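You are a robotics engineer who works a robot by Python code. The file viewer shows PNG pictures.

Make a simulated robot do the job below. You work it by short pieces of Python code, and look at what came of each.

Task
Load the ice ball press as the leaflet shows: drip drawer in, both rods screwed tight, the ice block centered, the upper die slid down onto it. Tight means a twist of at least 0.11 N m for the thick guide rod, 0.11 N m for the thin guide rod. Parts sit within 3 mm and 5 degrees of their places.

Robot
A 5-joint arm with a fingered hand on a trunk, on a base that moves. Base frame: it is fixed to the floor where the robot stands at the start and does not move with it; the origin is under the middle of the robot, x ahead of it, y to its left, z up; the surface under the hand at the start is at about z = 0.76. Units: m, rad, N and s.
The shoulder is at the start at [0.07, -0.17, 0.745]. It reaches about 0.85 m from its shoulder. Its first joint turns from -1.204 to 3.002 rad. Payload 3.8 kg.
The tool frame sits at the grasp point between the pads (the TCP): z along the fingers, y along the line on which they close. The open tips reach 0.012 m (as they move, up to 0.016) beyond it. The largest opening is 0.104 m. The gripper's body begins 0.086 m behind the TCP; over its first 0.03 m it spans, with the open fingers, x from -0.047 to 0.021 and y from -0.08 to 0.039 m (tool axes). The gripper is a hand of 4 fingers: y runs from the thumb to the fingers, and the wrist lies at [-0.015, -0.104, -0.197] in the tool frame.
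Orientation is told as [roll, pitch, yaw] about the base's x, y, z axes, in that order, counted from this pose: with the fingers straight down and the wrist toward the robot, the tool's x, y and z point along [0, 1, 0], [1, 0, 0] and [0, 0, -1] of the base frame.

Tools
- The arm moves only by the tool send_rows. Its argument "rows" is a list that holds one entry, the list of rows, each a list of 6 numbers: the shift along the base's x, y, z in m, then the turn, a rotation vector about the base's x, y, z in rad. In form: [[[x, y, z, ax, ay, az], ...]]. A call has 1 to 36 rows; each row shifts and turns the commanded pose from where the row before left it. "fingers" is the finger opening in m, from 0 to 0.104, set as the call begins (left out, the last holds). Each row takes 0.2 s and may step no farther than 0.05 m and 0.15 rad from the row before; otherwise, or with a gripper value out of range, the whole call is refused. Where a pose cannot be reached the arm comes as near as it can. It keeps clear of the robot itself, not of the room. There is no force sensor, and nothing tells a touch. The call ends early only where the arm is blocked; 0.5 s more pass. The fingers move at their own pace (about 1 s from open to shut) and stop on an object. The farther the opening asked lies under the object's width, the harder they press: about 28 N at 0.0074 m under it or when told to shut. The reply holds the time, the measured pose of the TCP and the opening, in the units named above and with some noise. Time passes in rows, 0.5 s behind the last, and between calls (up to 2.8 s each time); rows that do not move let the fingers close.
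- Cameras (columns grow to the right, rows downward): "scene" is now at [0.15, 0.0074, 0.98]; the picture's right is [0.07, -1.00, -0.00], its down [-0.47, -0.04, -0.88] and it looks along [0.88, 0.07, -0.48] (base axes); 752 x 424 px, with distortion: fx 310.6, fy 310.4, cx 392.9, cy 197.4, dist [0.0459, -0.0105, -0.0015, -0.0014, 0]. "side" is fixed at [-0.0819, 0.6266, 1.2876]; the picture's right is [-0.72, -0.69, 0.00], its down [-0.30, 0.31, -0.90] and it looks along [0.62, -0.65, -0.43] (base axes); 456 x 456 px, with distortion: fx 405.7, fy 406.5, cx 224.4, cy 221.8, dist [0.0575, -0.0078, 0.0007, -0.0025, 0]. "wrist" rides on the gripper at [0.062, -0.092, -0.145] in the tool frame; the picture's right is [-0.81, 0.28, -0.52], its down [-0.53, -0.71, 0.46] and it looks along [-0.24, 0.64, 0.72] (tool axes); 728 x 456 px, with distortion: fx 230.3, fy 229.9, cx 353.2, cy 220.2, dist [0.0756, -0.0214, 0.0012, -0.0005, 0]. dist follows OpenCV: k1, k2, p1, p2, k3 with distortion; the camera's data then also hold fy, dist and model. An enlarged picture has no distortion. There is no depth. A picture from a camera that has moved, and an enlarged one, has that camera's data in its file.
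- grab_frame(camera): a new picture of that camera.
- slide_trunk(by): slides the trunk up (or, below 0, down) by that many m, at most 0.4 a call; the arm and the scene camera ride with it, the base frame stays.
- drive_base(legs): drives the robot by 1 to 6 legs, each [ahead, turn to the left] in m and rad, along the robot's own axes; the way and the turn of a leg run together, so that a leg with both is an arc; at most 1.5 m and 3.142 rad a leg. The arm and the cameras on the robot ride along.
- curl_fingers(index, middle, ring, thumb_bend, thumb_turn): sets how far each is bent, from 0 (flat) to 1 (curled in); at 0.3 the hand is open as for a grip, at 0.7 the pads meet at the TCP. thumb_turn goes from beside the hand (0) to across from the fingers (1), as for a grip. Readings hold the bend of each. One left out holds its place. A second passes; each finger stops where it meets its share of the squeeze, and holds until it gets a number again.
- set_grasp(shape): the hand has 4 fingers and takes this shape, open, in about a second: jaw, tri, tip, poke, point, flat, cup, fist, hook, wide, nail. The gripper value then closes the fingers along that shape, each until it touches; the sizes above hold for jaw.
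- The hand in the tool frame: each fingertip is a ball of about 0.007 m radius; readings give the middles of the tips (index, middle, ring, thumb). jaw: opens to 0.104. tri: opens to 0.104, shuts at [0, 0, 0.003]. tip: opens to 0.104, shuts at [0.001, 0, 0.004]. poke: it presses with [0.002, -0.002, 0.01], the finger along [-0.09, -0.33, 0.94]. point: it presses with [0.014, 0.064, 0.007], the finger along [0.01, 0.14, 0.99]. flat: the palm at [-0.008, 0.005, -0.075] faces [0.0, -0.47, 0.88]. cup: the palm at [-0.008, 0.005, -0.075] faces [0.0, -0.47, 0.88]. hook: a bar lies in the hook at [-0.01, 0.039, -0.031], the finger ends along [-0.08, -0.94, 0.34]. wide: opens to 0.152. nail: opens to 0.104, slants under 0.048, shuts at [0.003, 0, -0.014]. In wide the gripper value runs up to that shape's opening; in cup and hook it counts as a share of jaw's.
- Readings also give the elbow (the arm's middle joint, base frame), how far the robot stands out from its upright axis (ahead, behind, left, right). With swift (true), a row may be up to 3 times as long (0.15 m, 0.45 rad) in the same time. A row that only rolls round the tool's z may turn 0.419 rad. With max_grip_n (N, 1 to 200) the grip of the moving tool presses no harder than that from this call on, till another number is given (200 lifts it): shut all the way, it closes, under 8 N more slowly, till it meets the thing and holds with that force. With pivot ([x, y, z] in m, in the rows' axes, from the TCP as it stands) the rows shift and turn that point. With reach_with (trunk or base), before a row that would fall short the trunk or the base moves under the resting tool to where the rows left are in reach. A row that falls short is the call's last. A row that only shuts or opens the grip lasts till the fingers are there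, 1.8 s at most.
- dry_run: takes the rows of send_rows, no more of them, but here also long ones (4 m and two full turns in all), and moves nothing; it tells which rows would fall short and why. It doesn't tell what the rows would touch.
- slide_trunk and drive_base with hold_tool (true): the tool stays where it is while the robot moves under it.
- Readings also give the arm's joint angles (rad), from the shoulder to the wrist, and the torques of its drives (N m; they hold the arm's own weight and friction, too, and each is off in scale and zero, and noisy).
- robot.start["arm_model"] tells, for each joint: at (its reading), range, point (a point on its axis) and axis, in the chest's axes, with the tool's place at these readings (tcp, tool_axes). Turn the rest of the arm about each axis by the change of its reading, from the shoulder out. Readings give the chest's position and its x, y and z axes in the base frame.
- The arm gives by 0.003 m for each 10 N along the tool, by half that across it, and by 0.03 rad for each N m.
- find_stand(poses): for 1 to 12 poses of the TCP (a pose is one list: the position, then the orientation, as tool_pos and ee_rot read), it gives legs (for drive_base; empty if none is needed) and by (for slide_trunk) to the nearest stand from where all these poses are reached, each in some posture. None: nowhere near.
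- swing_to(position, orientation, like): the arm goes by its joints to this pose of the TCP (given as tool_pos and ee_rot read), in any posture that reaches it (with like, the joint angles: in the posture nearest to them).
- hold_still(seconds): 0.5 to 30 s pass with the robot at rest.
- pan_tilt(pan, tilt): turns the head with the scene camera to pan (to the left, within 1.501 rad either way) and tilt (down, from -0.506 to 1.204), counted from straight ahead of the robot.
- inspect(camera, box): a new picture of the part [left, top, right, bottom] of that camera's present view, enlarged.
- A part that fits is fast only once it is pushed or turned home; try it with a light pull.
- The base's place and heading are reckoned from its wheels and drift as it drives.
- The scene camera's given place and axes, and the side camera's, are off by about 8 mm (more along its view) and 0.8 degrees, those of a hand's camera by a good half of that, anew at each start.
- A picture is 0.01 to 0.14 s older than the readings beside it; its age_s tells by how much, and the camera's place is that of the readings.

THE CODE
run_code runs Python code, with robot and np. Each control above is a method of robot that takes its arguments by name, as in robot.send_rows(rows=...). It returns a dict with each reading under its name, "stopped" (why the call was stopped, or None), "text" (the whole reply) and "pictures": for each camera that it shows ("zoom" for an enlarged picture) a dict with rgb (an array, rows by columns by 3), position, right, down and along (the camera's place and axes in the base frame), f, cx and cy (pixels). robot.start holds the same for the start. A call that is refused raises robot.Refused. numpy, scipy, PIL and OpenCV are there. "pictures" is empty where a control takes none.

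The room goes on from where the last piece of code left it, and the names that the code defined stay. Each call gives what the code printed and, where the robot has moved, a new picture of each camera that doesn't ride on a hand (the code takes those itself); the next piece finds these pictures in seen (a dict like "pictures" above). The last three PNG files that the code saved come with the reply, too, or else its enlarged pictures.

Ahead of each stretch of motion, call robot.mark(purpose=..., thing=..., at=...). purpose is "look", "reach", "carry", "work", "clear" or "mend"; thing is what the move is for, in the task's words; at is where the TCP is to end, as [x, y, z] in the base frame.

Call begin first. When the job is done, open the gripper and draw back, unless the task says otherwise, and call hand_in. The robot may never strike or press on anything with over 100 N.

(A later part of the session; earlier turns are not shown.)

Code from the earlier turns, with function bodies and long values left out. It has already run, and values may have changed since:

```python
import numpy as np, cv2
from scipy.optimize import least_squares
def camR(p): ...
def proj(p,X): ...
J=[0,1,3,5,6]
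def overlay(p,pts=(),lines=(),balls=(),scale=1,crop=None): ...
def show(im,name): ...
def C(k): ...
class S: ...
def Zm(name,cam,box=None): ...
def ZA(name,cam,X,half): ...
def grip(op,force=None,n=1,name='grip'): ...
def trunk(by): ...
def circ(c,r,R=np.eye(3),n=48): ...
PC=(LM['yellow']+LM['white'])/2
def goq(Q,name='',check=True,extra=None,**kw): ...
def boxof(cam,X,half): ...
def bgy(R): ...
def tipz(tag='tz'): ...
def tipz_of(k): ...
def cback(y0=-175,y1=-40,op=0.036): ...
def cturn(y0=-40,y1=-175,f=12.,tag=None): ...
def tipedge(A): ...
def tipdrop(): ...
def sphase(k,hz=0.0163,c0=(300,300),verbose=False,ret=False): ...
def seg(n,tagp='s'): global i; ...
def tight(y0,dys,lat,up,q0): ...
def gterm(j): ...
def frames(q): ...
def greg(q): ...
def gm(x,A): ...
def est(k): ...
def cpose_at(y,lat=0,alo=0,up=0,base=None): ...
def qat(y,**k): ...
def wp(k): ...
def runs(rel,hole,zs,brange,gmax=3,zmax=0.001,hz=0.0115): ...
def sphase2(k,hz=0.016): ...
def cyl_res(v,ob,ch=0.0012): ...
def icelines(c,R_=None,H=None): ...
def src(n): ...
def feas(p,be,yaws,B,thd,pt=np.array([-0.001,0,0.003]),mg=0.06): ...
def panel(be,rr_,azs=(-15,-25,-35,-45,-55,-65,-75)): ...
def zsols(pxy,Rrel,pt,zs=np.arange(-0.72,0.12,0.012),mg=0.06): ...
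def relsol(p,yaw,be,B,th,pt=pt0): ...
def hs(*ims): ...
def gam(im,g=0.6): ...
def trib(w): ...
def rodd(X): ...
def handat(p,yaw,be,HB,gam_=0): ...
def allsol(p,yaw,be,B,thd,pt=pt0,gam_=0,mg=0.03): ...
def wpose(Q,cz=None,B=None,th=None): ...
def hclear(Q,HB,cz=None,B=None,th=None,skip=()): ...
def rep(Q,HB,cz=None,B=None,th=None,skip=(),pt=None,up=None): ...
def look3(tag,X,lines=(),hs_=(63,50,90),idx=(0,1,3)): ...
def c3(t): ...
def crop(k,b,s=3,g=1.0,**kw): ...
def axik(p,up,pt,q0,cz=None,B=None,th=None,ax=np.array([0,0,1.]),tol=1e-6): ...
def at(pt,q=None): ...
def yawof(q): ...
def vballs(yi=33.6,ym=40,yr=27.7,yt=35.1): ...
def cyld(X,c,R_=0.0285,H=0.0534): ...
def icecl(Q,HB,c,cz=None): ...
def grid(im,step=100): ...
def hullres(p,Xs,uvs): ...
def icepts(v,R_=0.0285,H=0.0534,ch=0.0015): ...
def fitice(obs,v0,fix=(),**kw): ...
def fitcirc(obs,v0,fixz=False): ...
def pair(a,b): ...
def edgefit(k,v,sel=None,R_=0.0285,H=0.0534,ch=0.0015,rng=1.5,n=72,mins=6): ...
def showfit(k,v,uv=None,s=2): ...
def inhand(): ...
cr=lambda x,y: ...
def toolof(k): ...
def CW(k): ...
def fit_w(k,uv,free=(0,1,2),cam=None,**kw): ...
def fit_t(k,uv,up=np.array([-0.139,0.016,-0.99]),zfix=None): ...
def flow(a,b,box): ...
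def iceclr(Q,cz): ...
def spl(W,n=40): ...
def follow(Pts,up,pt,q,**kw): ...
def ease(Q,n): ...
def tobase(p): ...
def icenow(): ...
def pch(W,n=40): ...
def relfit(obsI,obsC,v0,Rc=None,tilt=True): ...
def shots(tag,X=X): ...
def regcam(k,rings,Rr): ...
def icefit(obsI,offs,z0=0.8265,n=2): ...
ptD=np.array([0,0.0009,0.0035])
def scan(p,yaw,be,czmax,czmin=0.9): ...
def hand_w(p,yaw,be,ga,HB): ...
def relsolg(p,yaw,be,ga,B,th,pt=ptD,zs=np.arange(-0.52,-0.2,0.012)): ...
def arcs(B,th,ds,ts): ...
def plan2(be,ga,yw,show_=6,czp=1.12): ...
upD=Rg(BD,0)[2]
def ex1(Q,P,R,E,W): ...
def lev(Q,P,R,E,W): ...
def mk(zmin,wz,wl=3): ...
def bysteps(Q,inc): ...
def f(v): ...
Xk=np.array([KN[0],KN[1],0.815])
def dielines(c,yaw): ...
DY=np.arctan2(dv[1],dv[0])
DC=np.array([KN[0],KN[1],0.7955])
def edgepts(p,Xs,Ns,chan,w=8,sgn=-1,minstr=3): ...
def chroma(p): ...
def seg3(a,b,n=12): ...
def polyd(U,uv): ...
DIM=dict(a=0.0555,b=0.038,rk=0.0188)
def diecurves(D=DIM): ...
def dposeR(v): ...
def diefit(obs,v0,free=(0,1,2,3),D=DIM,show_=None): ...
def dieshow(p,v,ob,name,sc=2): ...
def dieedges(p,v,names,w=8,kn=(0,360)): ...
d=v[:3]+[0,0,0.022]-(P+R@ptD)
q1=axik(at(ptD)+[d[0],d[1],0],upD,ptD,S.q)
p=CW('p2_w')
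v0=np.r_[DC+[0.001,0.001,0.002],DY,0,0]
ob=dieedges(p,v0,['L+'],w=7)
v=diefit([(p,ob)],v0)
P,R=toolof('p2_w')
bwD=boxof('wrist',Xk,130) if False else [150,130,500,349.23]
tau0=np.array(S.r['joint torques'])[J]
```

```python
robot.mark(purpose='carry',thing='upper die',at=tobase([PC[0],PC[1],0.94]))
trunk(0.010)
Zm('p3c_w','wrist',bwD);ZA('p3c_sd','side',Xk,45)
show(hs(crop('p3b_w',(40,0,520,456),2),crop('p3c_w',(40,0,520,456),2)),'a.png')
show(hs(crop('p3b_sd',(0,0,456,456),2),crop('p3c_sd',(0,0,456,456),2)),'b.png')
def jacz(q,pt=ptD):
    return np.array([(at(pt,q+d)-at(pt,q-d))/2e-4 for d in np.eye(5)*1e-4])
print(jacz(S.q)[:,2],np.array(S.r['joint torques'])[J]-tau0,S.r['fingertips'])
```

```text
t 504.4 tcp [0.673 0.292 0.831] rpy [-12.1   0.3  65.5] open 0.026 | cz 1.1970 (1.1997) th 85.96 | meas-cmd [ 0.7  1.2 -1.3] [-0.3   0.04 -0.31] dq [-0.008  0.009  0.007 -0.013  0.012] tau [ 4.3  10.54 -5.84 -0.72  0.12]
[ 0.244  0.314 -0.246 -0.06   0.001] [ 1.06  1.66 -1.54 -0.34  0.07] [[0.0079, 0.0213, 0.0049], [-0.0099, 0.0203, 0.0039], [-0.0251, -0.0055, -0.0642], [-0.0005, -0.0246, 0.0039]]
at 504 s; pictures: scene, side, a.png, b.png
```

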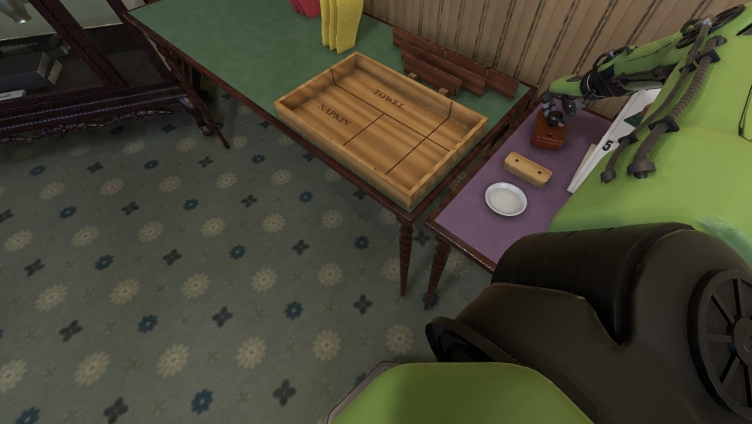

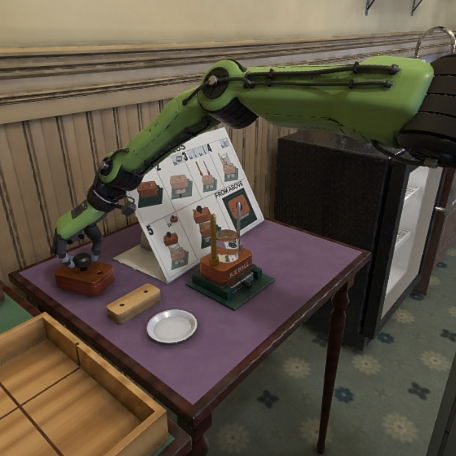

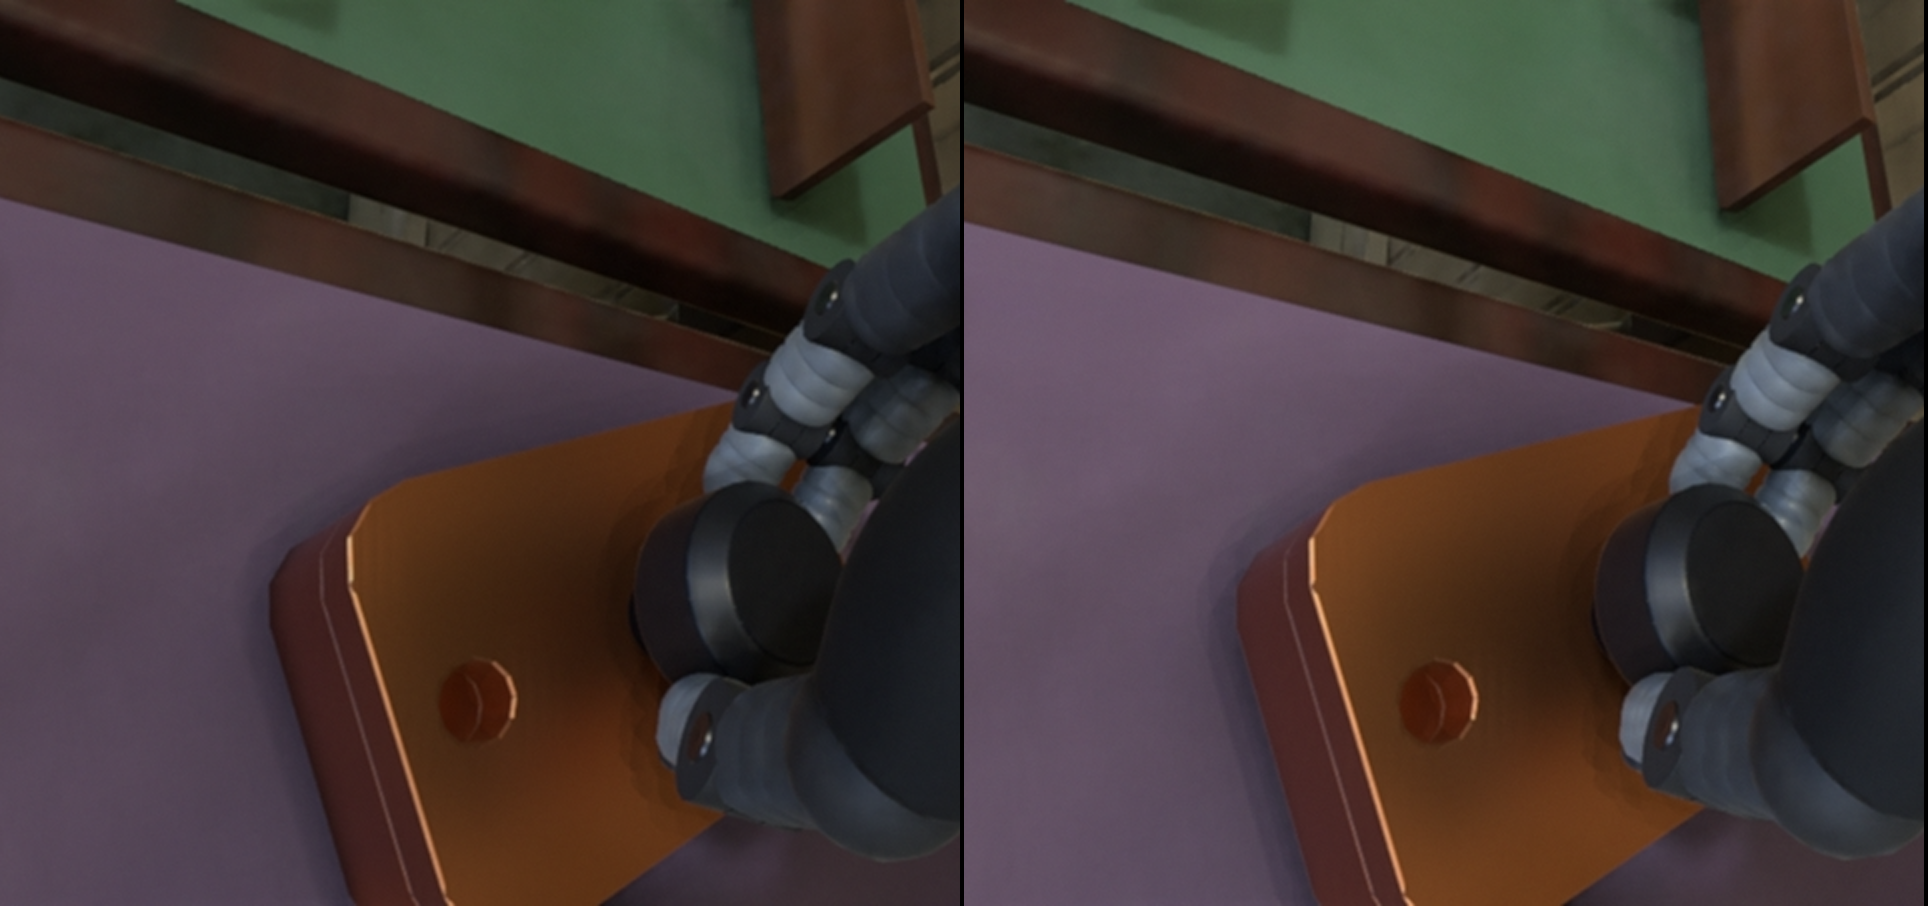

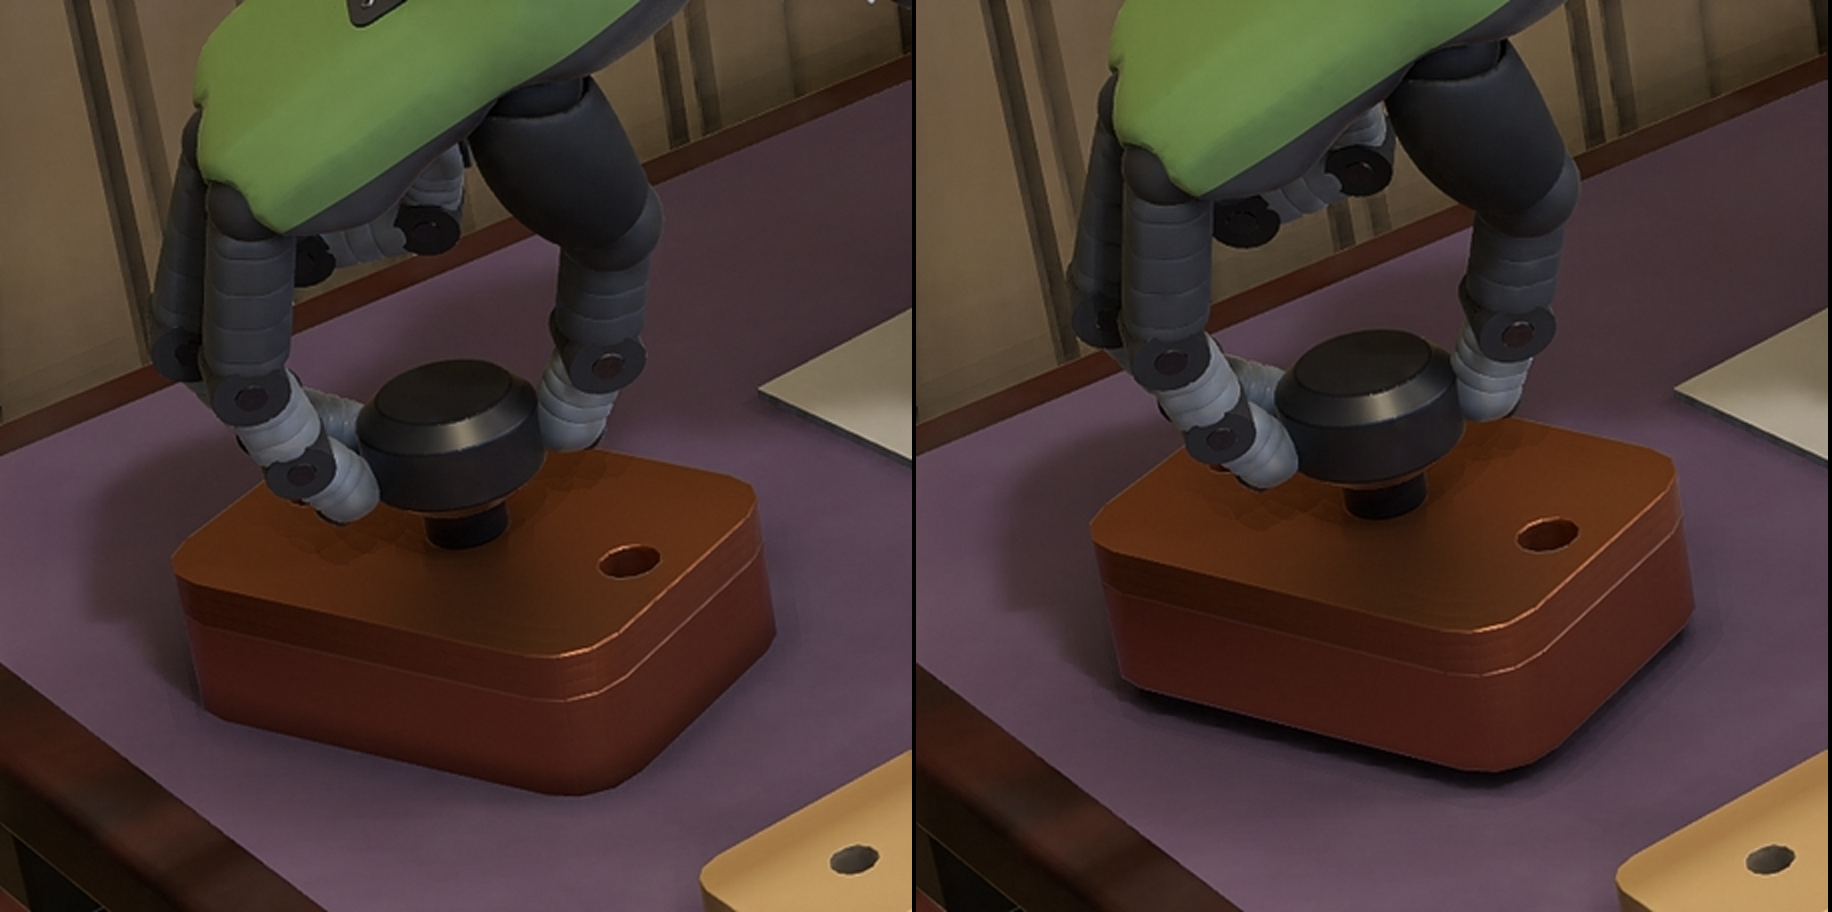

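```python
trunk(1.465-S.cz)
Xd=at(ptD)+[0,0,-0.025]
Zm('p4_w','wrist',[170,190,470,377.9]);ZA('p4_sd','side',Xd,48);ZA('p4_sc','scene',Xd,45)
show(overlay(C('p4_w'),scale=2),'a.png');show(overlay(C('p4_sd'),scale=3),'b.png');show(overlay(C('p4_sc'),scale=2),'c.png');print(S.r['fingertips'],S.r['bend'])
```

```text
t 508.0 tcp [0.673 0.292 1.098] rpy [-12.1   0.3  65.5] open 0.026 | cz 1.4650 (1.4674) th 85.96 | meas-cmd [ 0.6  1.2 -2.2] [-0.3   0.04 -0.31] dq [-0.008  0.005  0.012 -0.016  0.009] tau [ 4.77 11.62 -6.27 -0.54  0.16]
[[0.0079, 0.0213, 0.0049], [-0.0101, 0.0206, 0.0045], [-0.0248, -0.0044, -0.0653], [0.0001, -0.023, 0.0032]] [0.58, 0.6, 1.0, 0.57, 1.0]
at 508 s; pictures: scene, side, a.png, b.png, c.png
```

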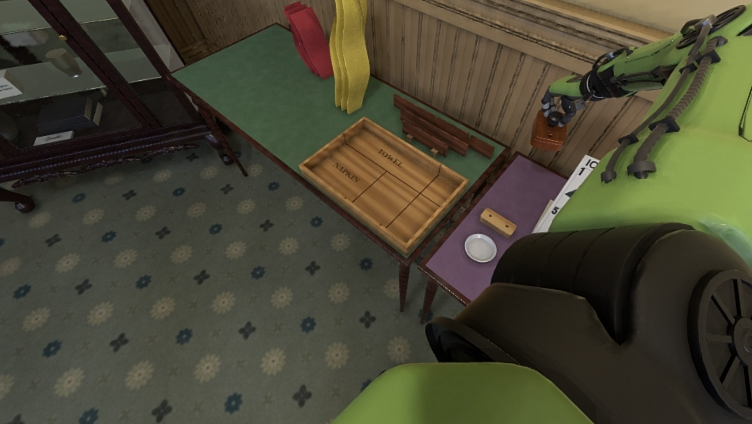

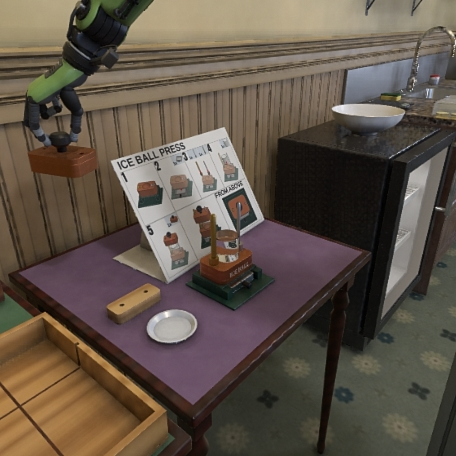

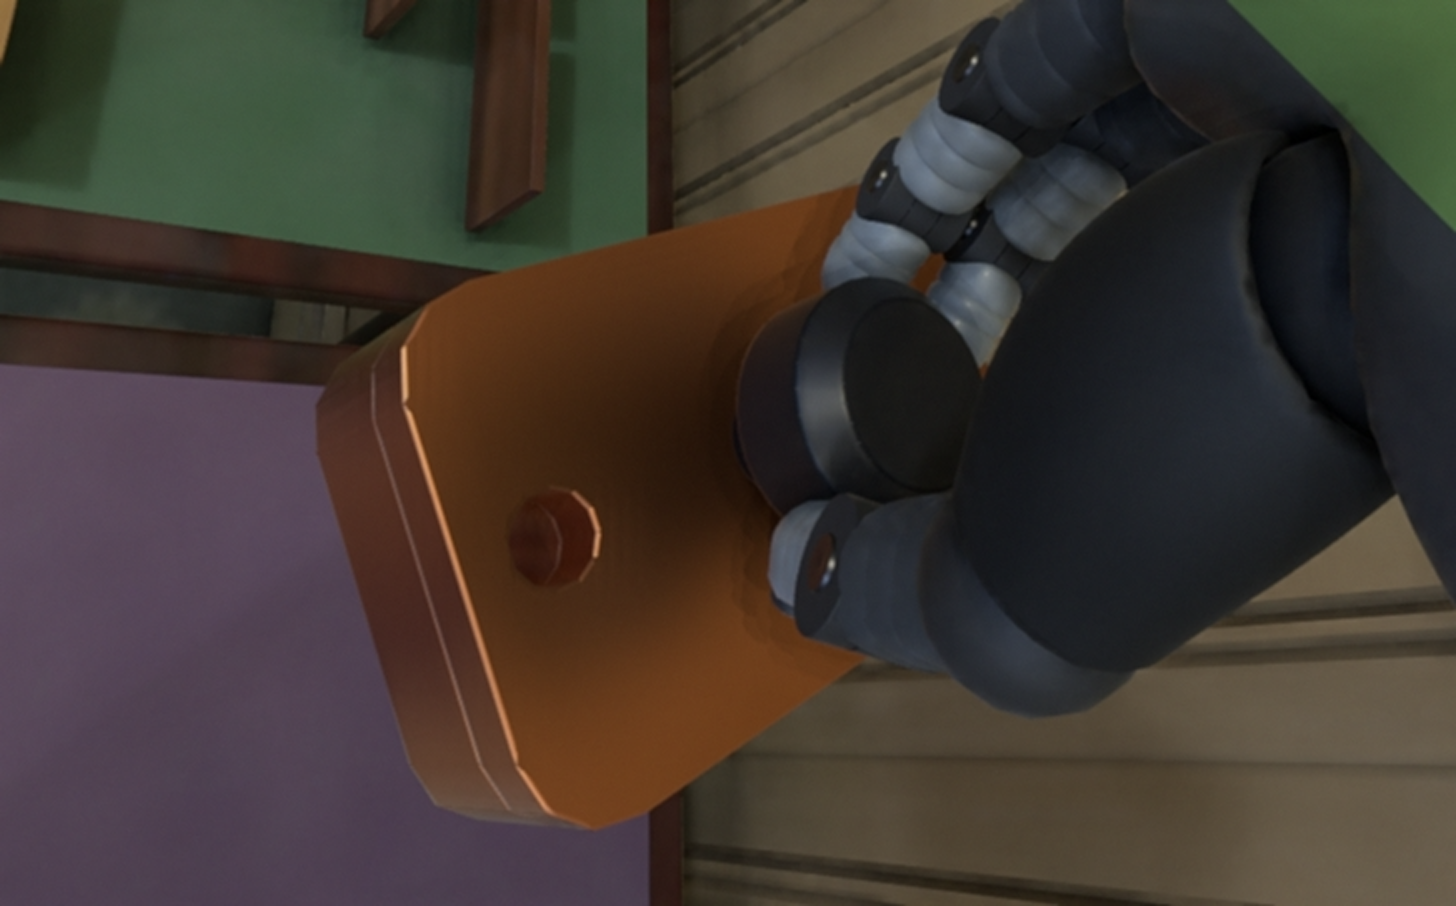

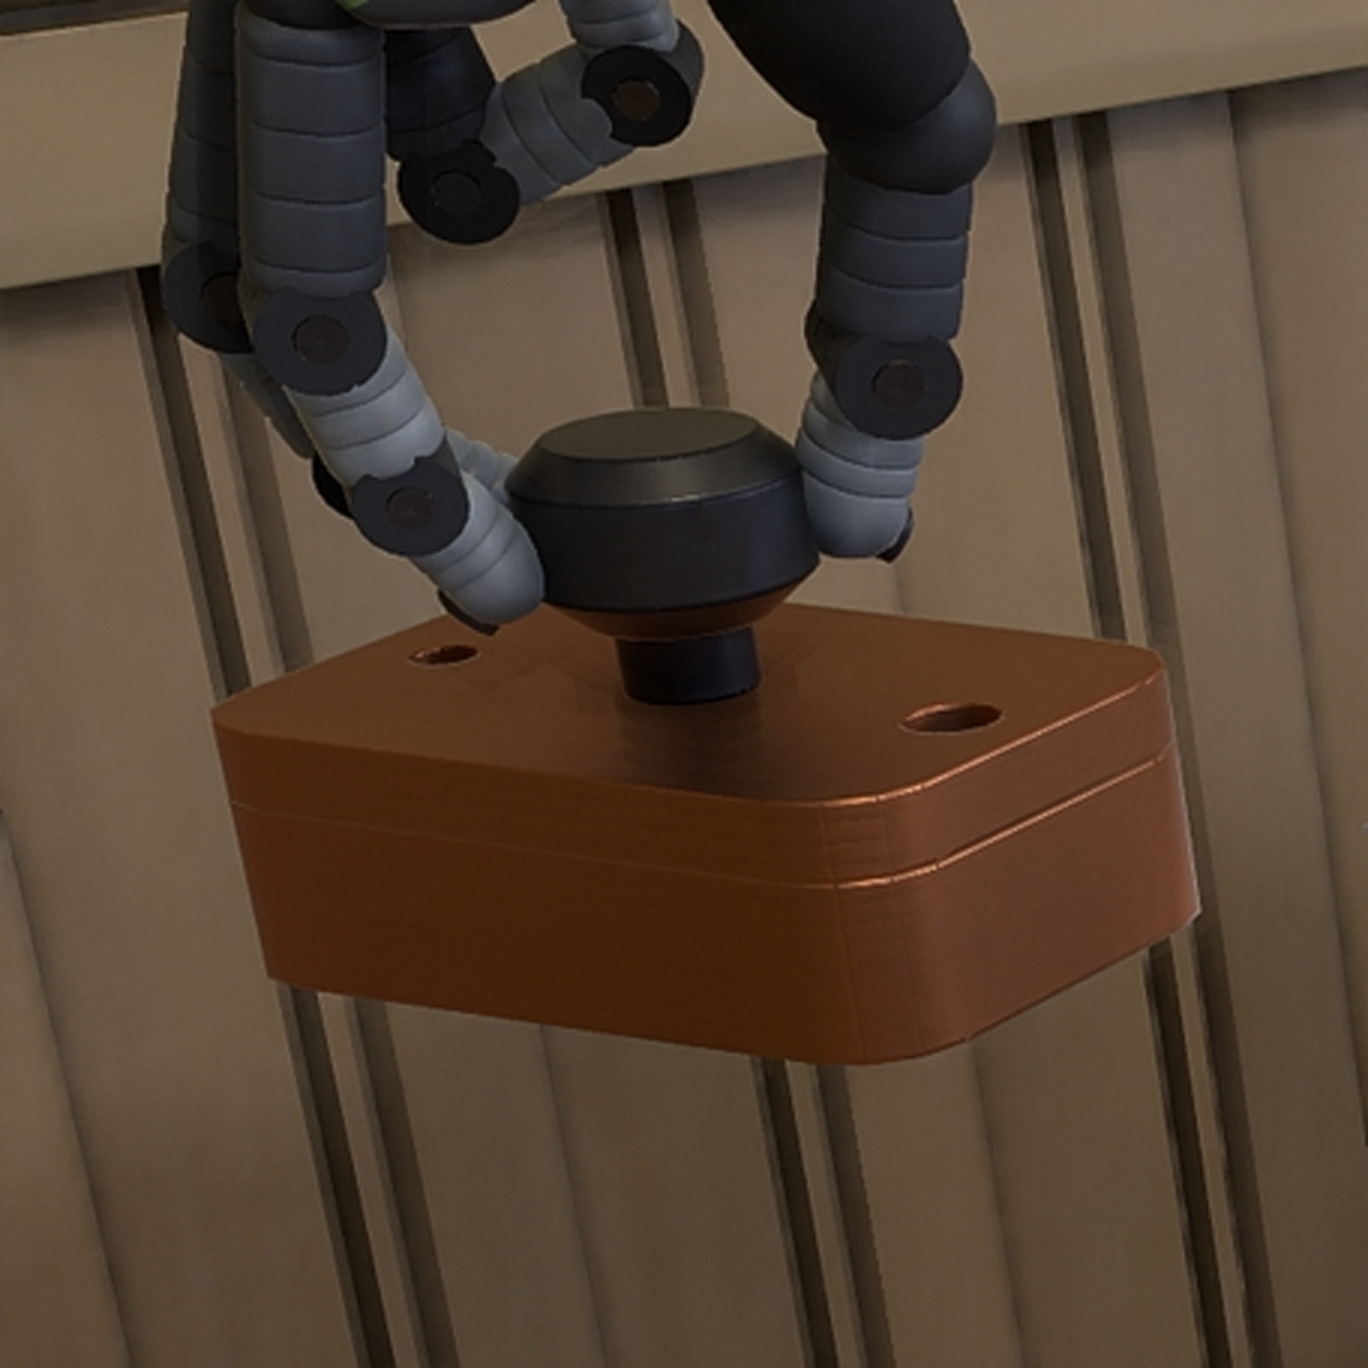

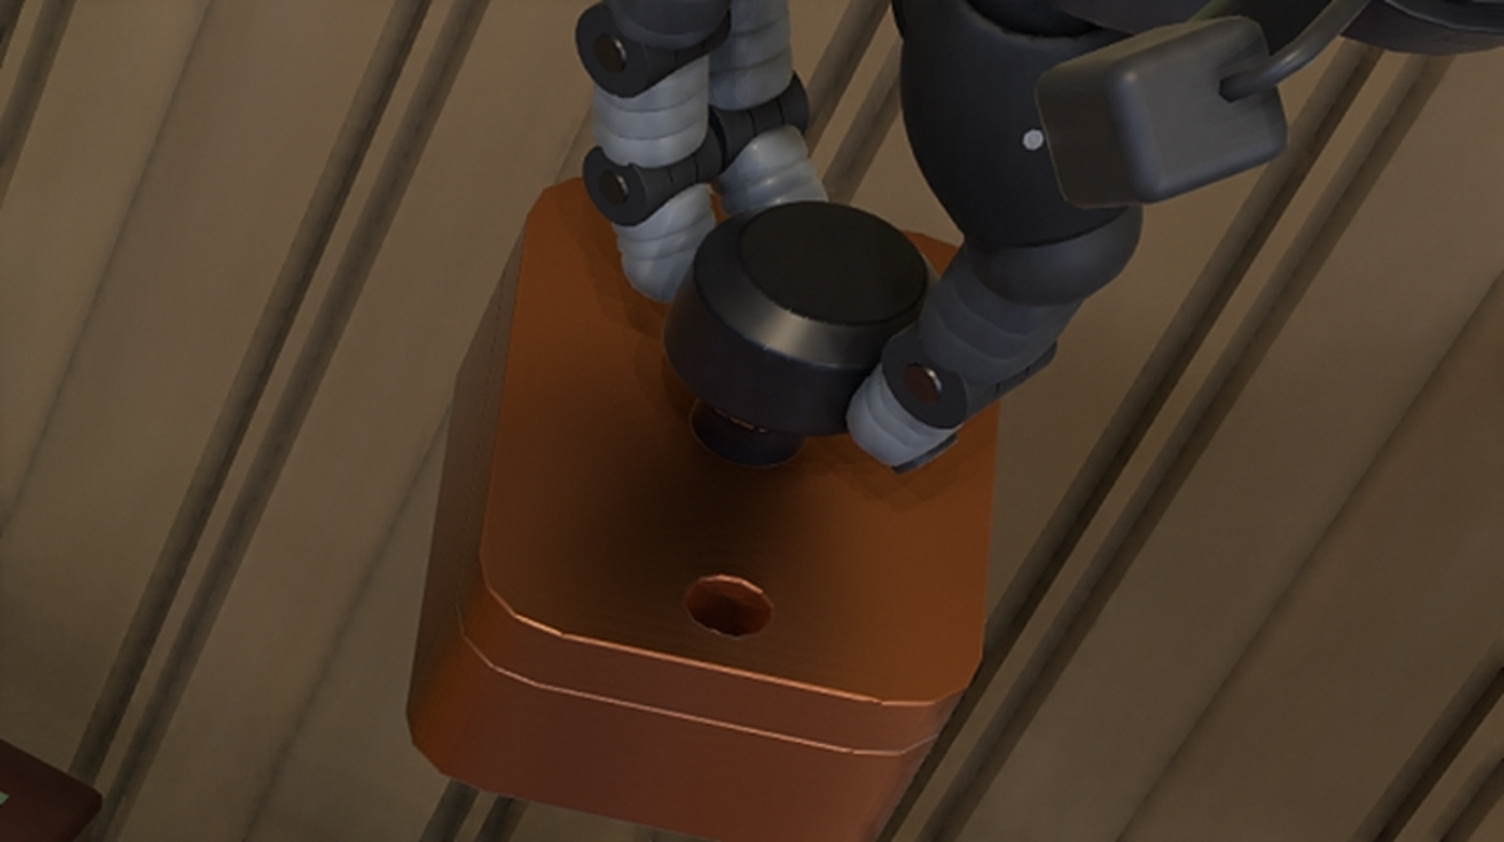

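```python
def outl(a,b,r=0.013):
    return np.array([[sx*(a-r)+r*np.cos(t),sy*(b-r)+r*np.sin(t),0] for sx,sy,t0 in((1,1,0),(-1,1,90),(-1,-1,180),(1,-1,270)) for t in np.radians(np.linspace(t0,t0+90,4))])
_dc=diecurves
def diecurves(D=DIM):
    c=_dc(D);a,b=D['a'],D['b'];H=D.get('H',0.034)
    for n in('L+','L-','S+','S-'): c[n+'b']=c[n]-[0,0,H-0.001];c[n+'m']=c[n]-[0,0,0.0098]
    O=outl(a,b);c['body']=np.vstack([O-[0,0,0.0004],O-[0,0,H-0.0004]]);return c
def diefit(obs,v0,free=(0,1,2,3),D=DIM,quiet=False):
    cv_=diecurves(D);v0=np.array(v0,float);fr=list(free);st=np.array([1e-4]*3+[2e-3]*3)[fr]
    def f(x):
        v=v0.copy();v[fr]=x;R=dposeR(v);r=[]
        for p,ob in obs:
            mm=1000*((v[:3]-p['position'])@camR(p)[:,2])/p['f']
            for n,uv in ob.items():
                if not len(uv): continue
                if n=='knob': r.append(hullres(p,np.vstack([cv_['ktop'],cv_['kup'],cv_['klo']])@R.T+v[:3],uv))
                elif n=='body': r.append(hullres(p,cv_[n]@R.T+v[:3],uv))
                else: r.append(polyd(proj(p,cv_[n]@R.T+v[:3]),np.array(uv,float))*mm)
        return np.concatenate(r)
    s=least_squares(f,v0[fr],x_scale=st*10,jac=lambda x:np.stack([(f(x+d)-f(x-d))/(2*abs(d).sum()) for d in np.diag(st)],1),loss='soft_l1',f_scale=0.3)
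    v=v0.copy();v[fr]=s.x;sd=np.sqrt(np.diag(np.linalg.pinv(s.jac.T@s.jac)))*0.25*np.array([1e3]*3+[57.3]*3)[fr]
    if not quiet: print('die',(v[:3]*1e3).round(2),np.degrees(v[3:]).round(2),'rms %.2f'%s.fun.std(),len(s.fun),'sd',sd.round(2))
    return v
A2=lambda *a:np.array(a,float)/2-0.25
A3=lambda *a:np.array(a,float)/3-0.33
obw={'L+':A2((475,278),(600,248),(720,218),(850,186)),'L-':A2((660,804),(720,762),(790,713),(858,664)),'S-':A2((415,425),(450,540),(485,655),(513,750)),'S-m':A2((378,440),(410,540),(445,655),(478,755)),
 'S-b':A2((321,465),(350,563),(380,665),(407,755)),'big':A2((510,540),(522,507),(552,486),(585,495),(601,535),(592,572),(562,590),(528,582)),
 'knob':A2((737,410),(745,365),(770,320),(820,294),(870,278),(915,288),(750,470),(778,512)),'ktop':A2((846,380),(853,335),(880,300),(920,300),(858,440),(885,478))}
obs_={'body':A3((213,712),(235,820),(268,975),(400,997),(600,1029),(800,1061),(860,1066),(930,1054),(1050,995),(1150,945),(1200,910),(1182,790),(1163,660),(1100,640),(950,620),(820,604),(400,627),(300,665)),
 'big':A3((901,724),(930,707),(970,702),(1003,711),(975,729),(935,734)),'small':A3((409,658),(445,645),(480,652),(445,666)),'ktop':A3((538,444),(590,417),(660,408),(730,413),(760,426),(720,449),(640,461),(570,458)),
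 'L+':A3((280,738),(450,761),(620,784),(760,800)),'S-':A3((935,780),(1030,737),(1120,697)),'S-m':A3((950,861),(1050,812),(1135,772))}
obc={'S-':A2((570,636),(680,659),(780,680),(875,699)),'S-m':A2((545,685),(650,707),(750,729),(850,750)),'S-b':A2((500,793),(600,814),(720,838)),'L-':A2((999,410),(993,500),(986,600)),'L+':A2((522,250),(505,380),(484,540)),
 'big':A2((685,598),(700,578),(730,574),(760,586),(773,610),(760,633),(730,636),(698,622)),'ktop':A2((740,245),(770,208),(820,200),(880,215),(927,270),(905,312),(850,324),(780,300))}
P,R=toolof('p4_w');v0=np.r_[P+R@ptD-[0,0,0.024],DY,0,0]
vw=diefit([(CW('p4_w'),obw)],v0,range(6));vs=diefit([(C('p4_sd'),obs_)],v0,range(6));vc=diefit([(C('p4_sc'),obc)],v0,range(6))
dieshow(CW('p4_w'),vw,obw,'a.png');dieshow(C('p4_sd'),vs,obs_,'b.png',3);dieshow(C('p4_sc'),vc,obc,'c.png')
print('hand',P+R@ptD,np.degrees(bgy(R[None])).ravel())
```

```text
die [ 684.12  275.78 1072.27] [23.99 -1.59  0.05] rms 0.49 42 sd [0.16 0.09 0.36 0.17 0.32 0.26]
die [ 666.    283.13 1075.52] [23.29 -0.96 -1.33] rms 0.63 46 sd [1.65 0.78 0.48 0.39 0.19 0.17]
die [ 668.93  273.89 1080.43] [24.41 -0.56  0.03] rms 0.50 33 sd [2.92 0.53 2.14 0.31 0.44 0.61]
hand [0.685 0.277 1.095] [-12.089   0.286  64.318]
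at 508 s; pictures: a.png, b.png, c.png
```

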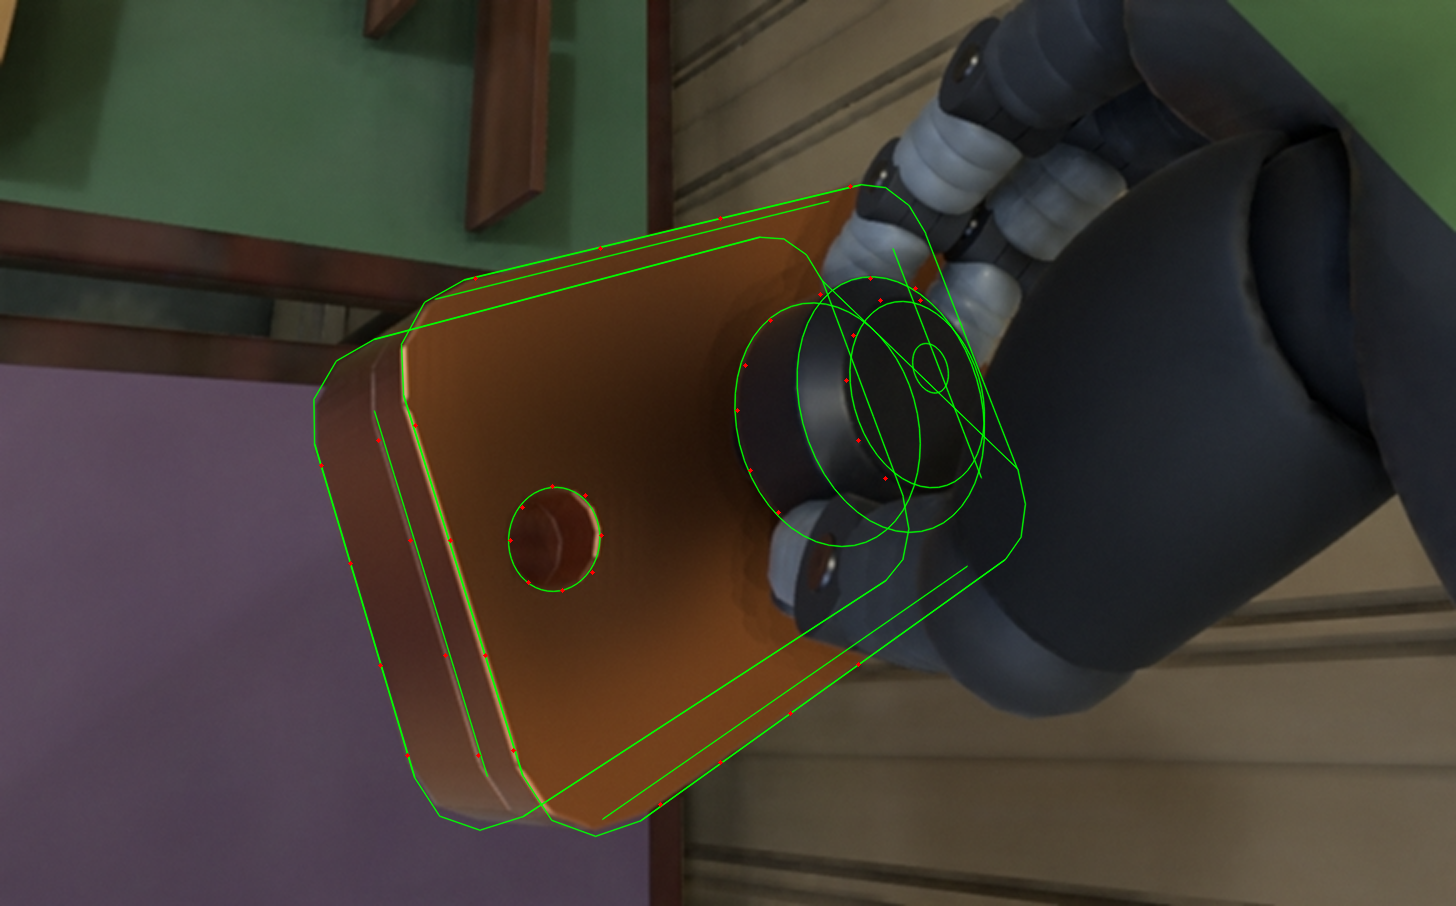

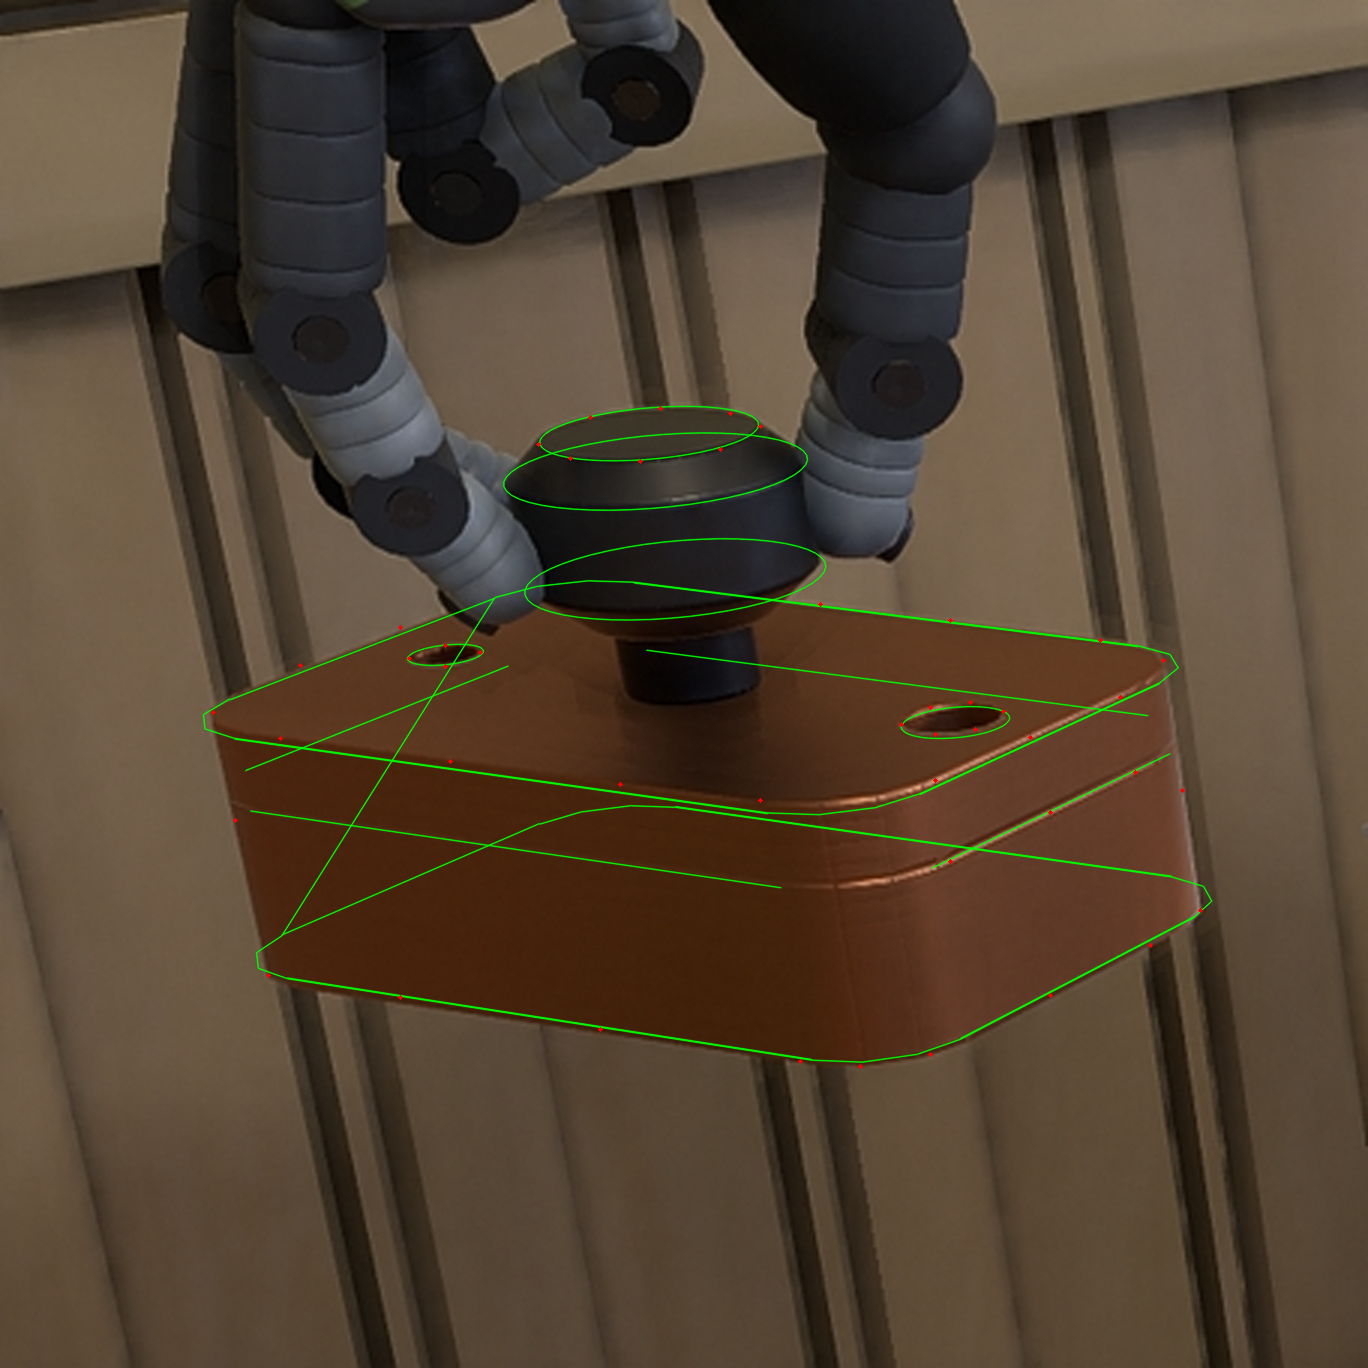

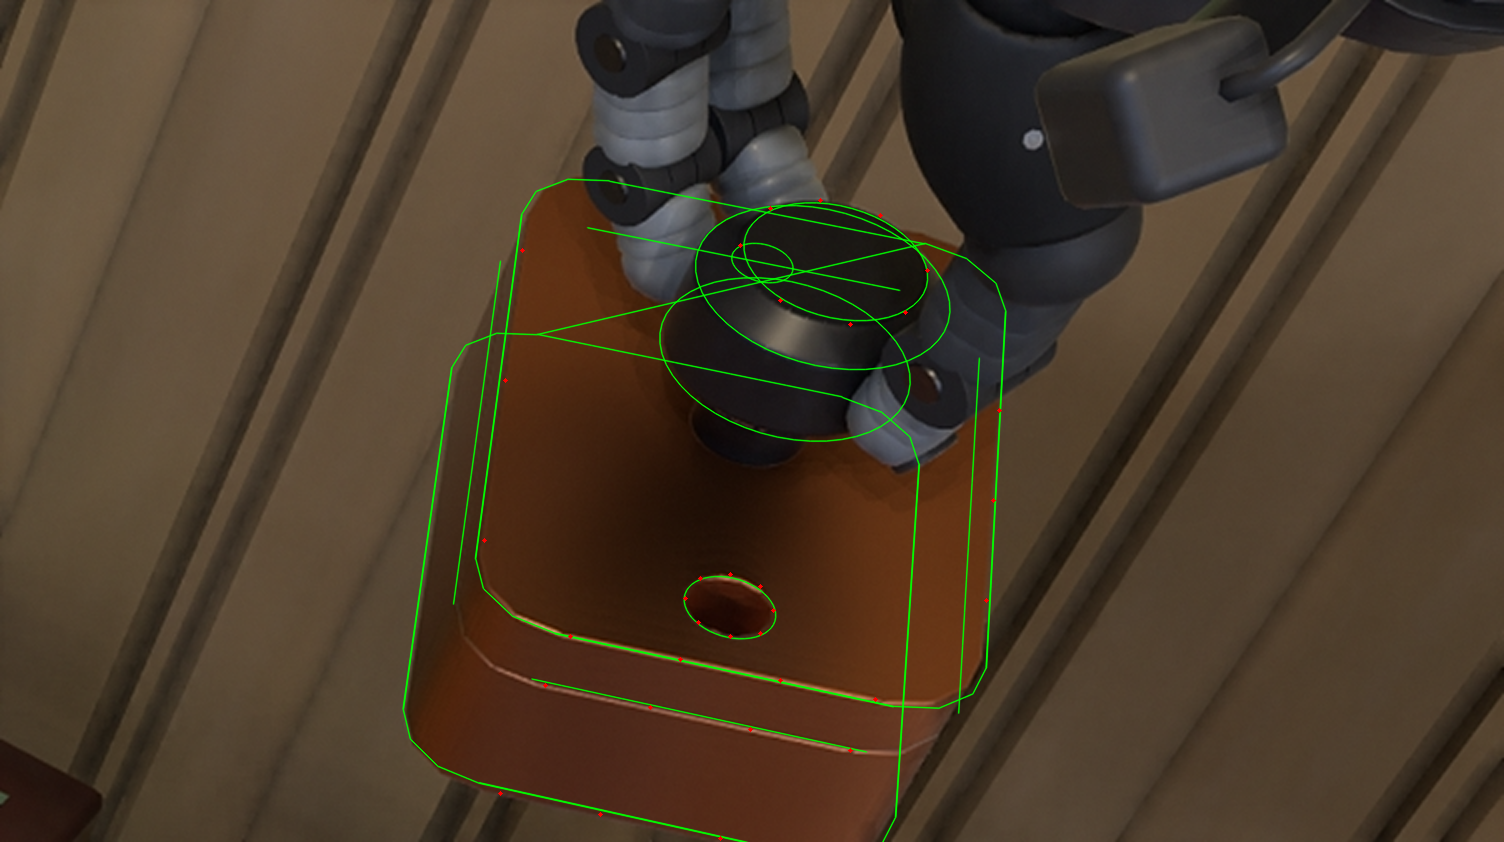

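```python
DN=['a','b','r','H','sm','rt','zt','rk','zu','zl','hb','hs','hd']
D0=dict(a=0.0555,b=0.0375,r=0.014,H=0.0345,sm=0.0105,rt=0.014,zt=0.0345,rk=0.0188,zu=0.0298,zl=0.016,hb=0.0067,hs=0.0046,hd=0.0419)
def diecurves(D=None):
    D=DIM if D is None else D
    a,b,r,H=D['a'],D['b'],D['r'],D['H'];e=0.0004
    c={'L+':seg3([-a+r,b-e,-e],[a-r,b-e,-e]),'L-':seg3([-a+r,-b+e,-e],[a-r,-b+e,-e]),'S+':seg3([a-e,-b+r,-e],[a-e,b-r,-e]),'S-':seg3([-a+e,-b+r,-e],[-a+e,b-r,-e])}
    for n in list(c): c[n+'b']=c[n]-[0,0,H-2*e];c[n+'m']=c[n]-[0,0,D['sm']]
    c.update(big=circ(np.array([-D['hd'],0,0]),D['hb']),small=circ(np.array([D['hd'],0,0]),D['hs']),ktop=circ(np.array([0,0,D['zt']]),D['rt']),kup=circ(np.array([0,0,D['zu']]),D['rk']),klo=circ(np.array([0,0,D['zl']]),D['rk']))
    O=outl(a-e/2,b-e/2,r);c['body']=np.vstack([O-[0,0,e],O[:1]-[0,0,e],O-[0,0,H-e],O[:1]-[0,0,H-e]]);return c
def dres(p,ob,v,cv_):
    R=dposeR(v);r=[];mm=1000*((v[:3]-p['position'])@camR(p)[:,2])/p['f']
    for n,uv in ob.items():
        if not len(uv): continue
        if n=='knob': r.append(hullres(p,np.vstack([cv_['ktop'],cv_['kup'],cv_['klo']])@R.T+v[:3],uv))
        elif n=='body': r.append(hullres(p,cv_[n]@R.T+v[:3],uv))
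        else:
            X_=cv_[n]
            if n[0] in 'LS': X_=np.array([X_[0]*1.3-X_[-1]*0.3,X_[-1]*1.3-X_[0]*0.3])
            r.append(polyd(proj(p,X_@R.T+v[:3]),np.array(uv,float))*mm)
    return np.concatenate(r)
DIM=dict(D0)
p1=CW('p1_w');ob1=dieedges(p1,np.array([0.68419,0.27907,0.79674,np.radians(24.29),0,0]),['L+','L-','S+'],w=6)
for n in ob1: ob1[n]=ob1[n][1:-1]
ob1.update({'S-':A2((180,505),(205,600),(235,710),(265,820)),'S-b':A2((80,520),(120,665),(165,835)),'S-m':A2((140,500),(185,665),(235,835)),
 'knob':A2((537,470),(548,415),(580,370),(630,337),(690,321),(745,335),(812,450),(808,520),(775,578),(715,606),(640,612),(585,590),(550,540)),'big':A2((275,610),(290,574),(325,552),(362,560),(381,598),(372,636),(335,661),(295,654))})
ob3={'body':A2((172,561),(183,628),(200,708),(225,719),(400,761),(545,792),(580,794),(620,785),(700,712),(775,634),(765,560),(754,489),(725,475),(600,445),(250,493)),'big':A2((598,565),(612,549),(640,545),(659,556),(645,574),(616,578)),
 'knob':A2((357,425),(375,390),(420,366),(470,360),(510,375),(537,405),(545,455),(520,493),(470,511),(410,510),(368,485))}
obs_['kup']=A3((507,488),(560,506),(640,505),(720,496),(780,482));obs_['klo']=A3((560,604),(640,611),(720,602),(790,586))
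P4,R4=toolof('p4_w')
def shift(p,d): q=dict(p);q['position']=p['position']+d;return q
def unpack(x):
    D={n:D0[n]+x[i]*1e-3 for i,n in enumerate(DN)};y=x[len(DN):]
    v1=np.r_[np.array([0.68419,0.27907,0.79674])+y[:3]*1e-3,np.radians(24.3+y[3]),0,0];v3=np.r_[DC+y[4:7]*1e-3,np.radians(24.3+y[7]),0,0]
    v4=np.r_[vw[:3]+y[8:11]*1e-3,np.radians(np.array([24,-1.,0])+y[11:14])];return D,v1,v3,v4,y[14:17],y[17:20],y
def f(x):
    D,v1,v3,v4,ds,dc,y=unpack(x);cv_=diecurves(D)
    return np.r_[dres(p1,ob1,v1,cv_),dres(C('p3a_sd'),ob3,v3,cv_),dres(CW('p4_w'),obw,v4,cv_),dres(shift(C('p4_sd'),ds*1e-3),obs_,v4,cv_),dres(shift(C('p4_sc'),dc*1e-3),obc,v4,cv_),ds*0.1,dc*0.1,y[4:7]*0.15,y[:3]*0.1,(y[3]-y[7])*0.5,x[:len(DN)]*0.15,(D['hd']-0.04195)*3e3]
n=len(DN)+20;s=least_squares(f,np.zeros(n),jac=lambda x:np.stack([(f(x+d)-f(x-d))/0.2 for d in np.eye(n)*0.1],1),loss='soft_l1',f_scale=0.3)
D,v1,v3,v4,ds,dc,y=unpack(s.x);DIM.update(D);print({k:round(v*1e3,2) for k,v in D.items()},'rms %.2f'%s.fun.std());print(v3[:3],np.degrees(v3[3]),v4[:3],np.degrees(v4[3:]),ds,dc)
print(np.sqrt(np.diag(np.linalg.inv(s.jac.T@s.jac)))[len(DN)+8:len(DN)+14]*0.25)
dieshow(CW('p4_w'),v4,obw,'a.png');dieshow(shift(C('p4_sd'),ds*1e-3),v4,obs_,'b.png',3);dieshow(shift(C('p4_sc'),dc*1e-3),v4,obc,'c.png')
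```

```text
{'a': np.float64(56.19), 'b': np.float64(38.33), 'r': np.float64(14.17), 'H': np.float64(36.17), 'sm': np.float64(11.22), 'rt': np.float64(14.12), 'zt': np.float64(34.6), 'rk': np.float64(18.7), 'zu': np.float64(29.63), 'zl': np.float64(15.7), 'hb': np.float64(6.79), 'hs': np.float64(4.8), 'hd': np.float64(41.82)} rms 0.24
[0.683 0.277 0.795] 24.441592672556904 [0.685 0.276 1.073] [24.296 -0.563 -1.368] [1.783 0.401 1.476] [ 3.423 -0.034  1.049]
[0.292 0.114 0.424 0.117 0.107 0.109]
at 508 s; pictures: a.png, b.png, c.png
```

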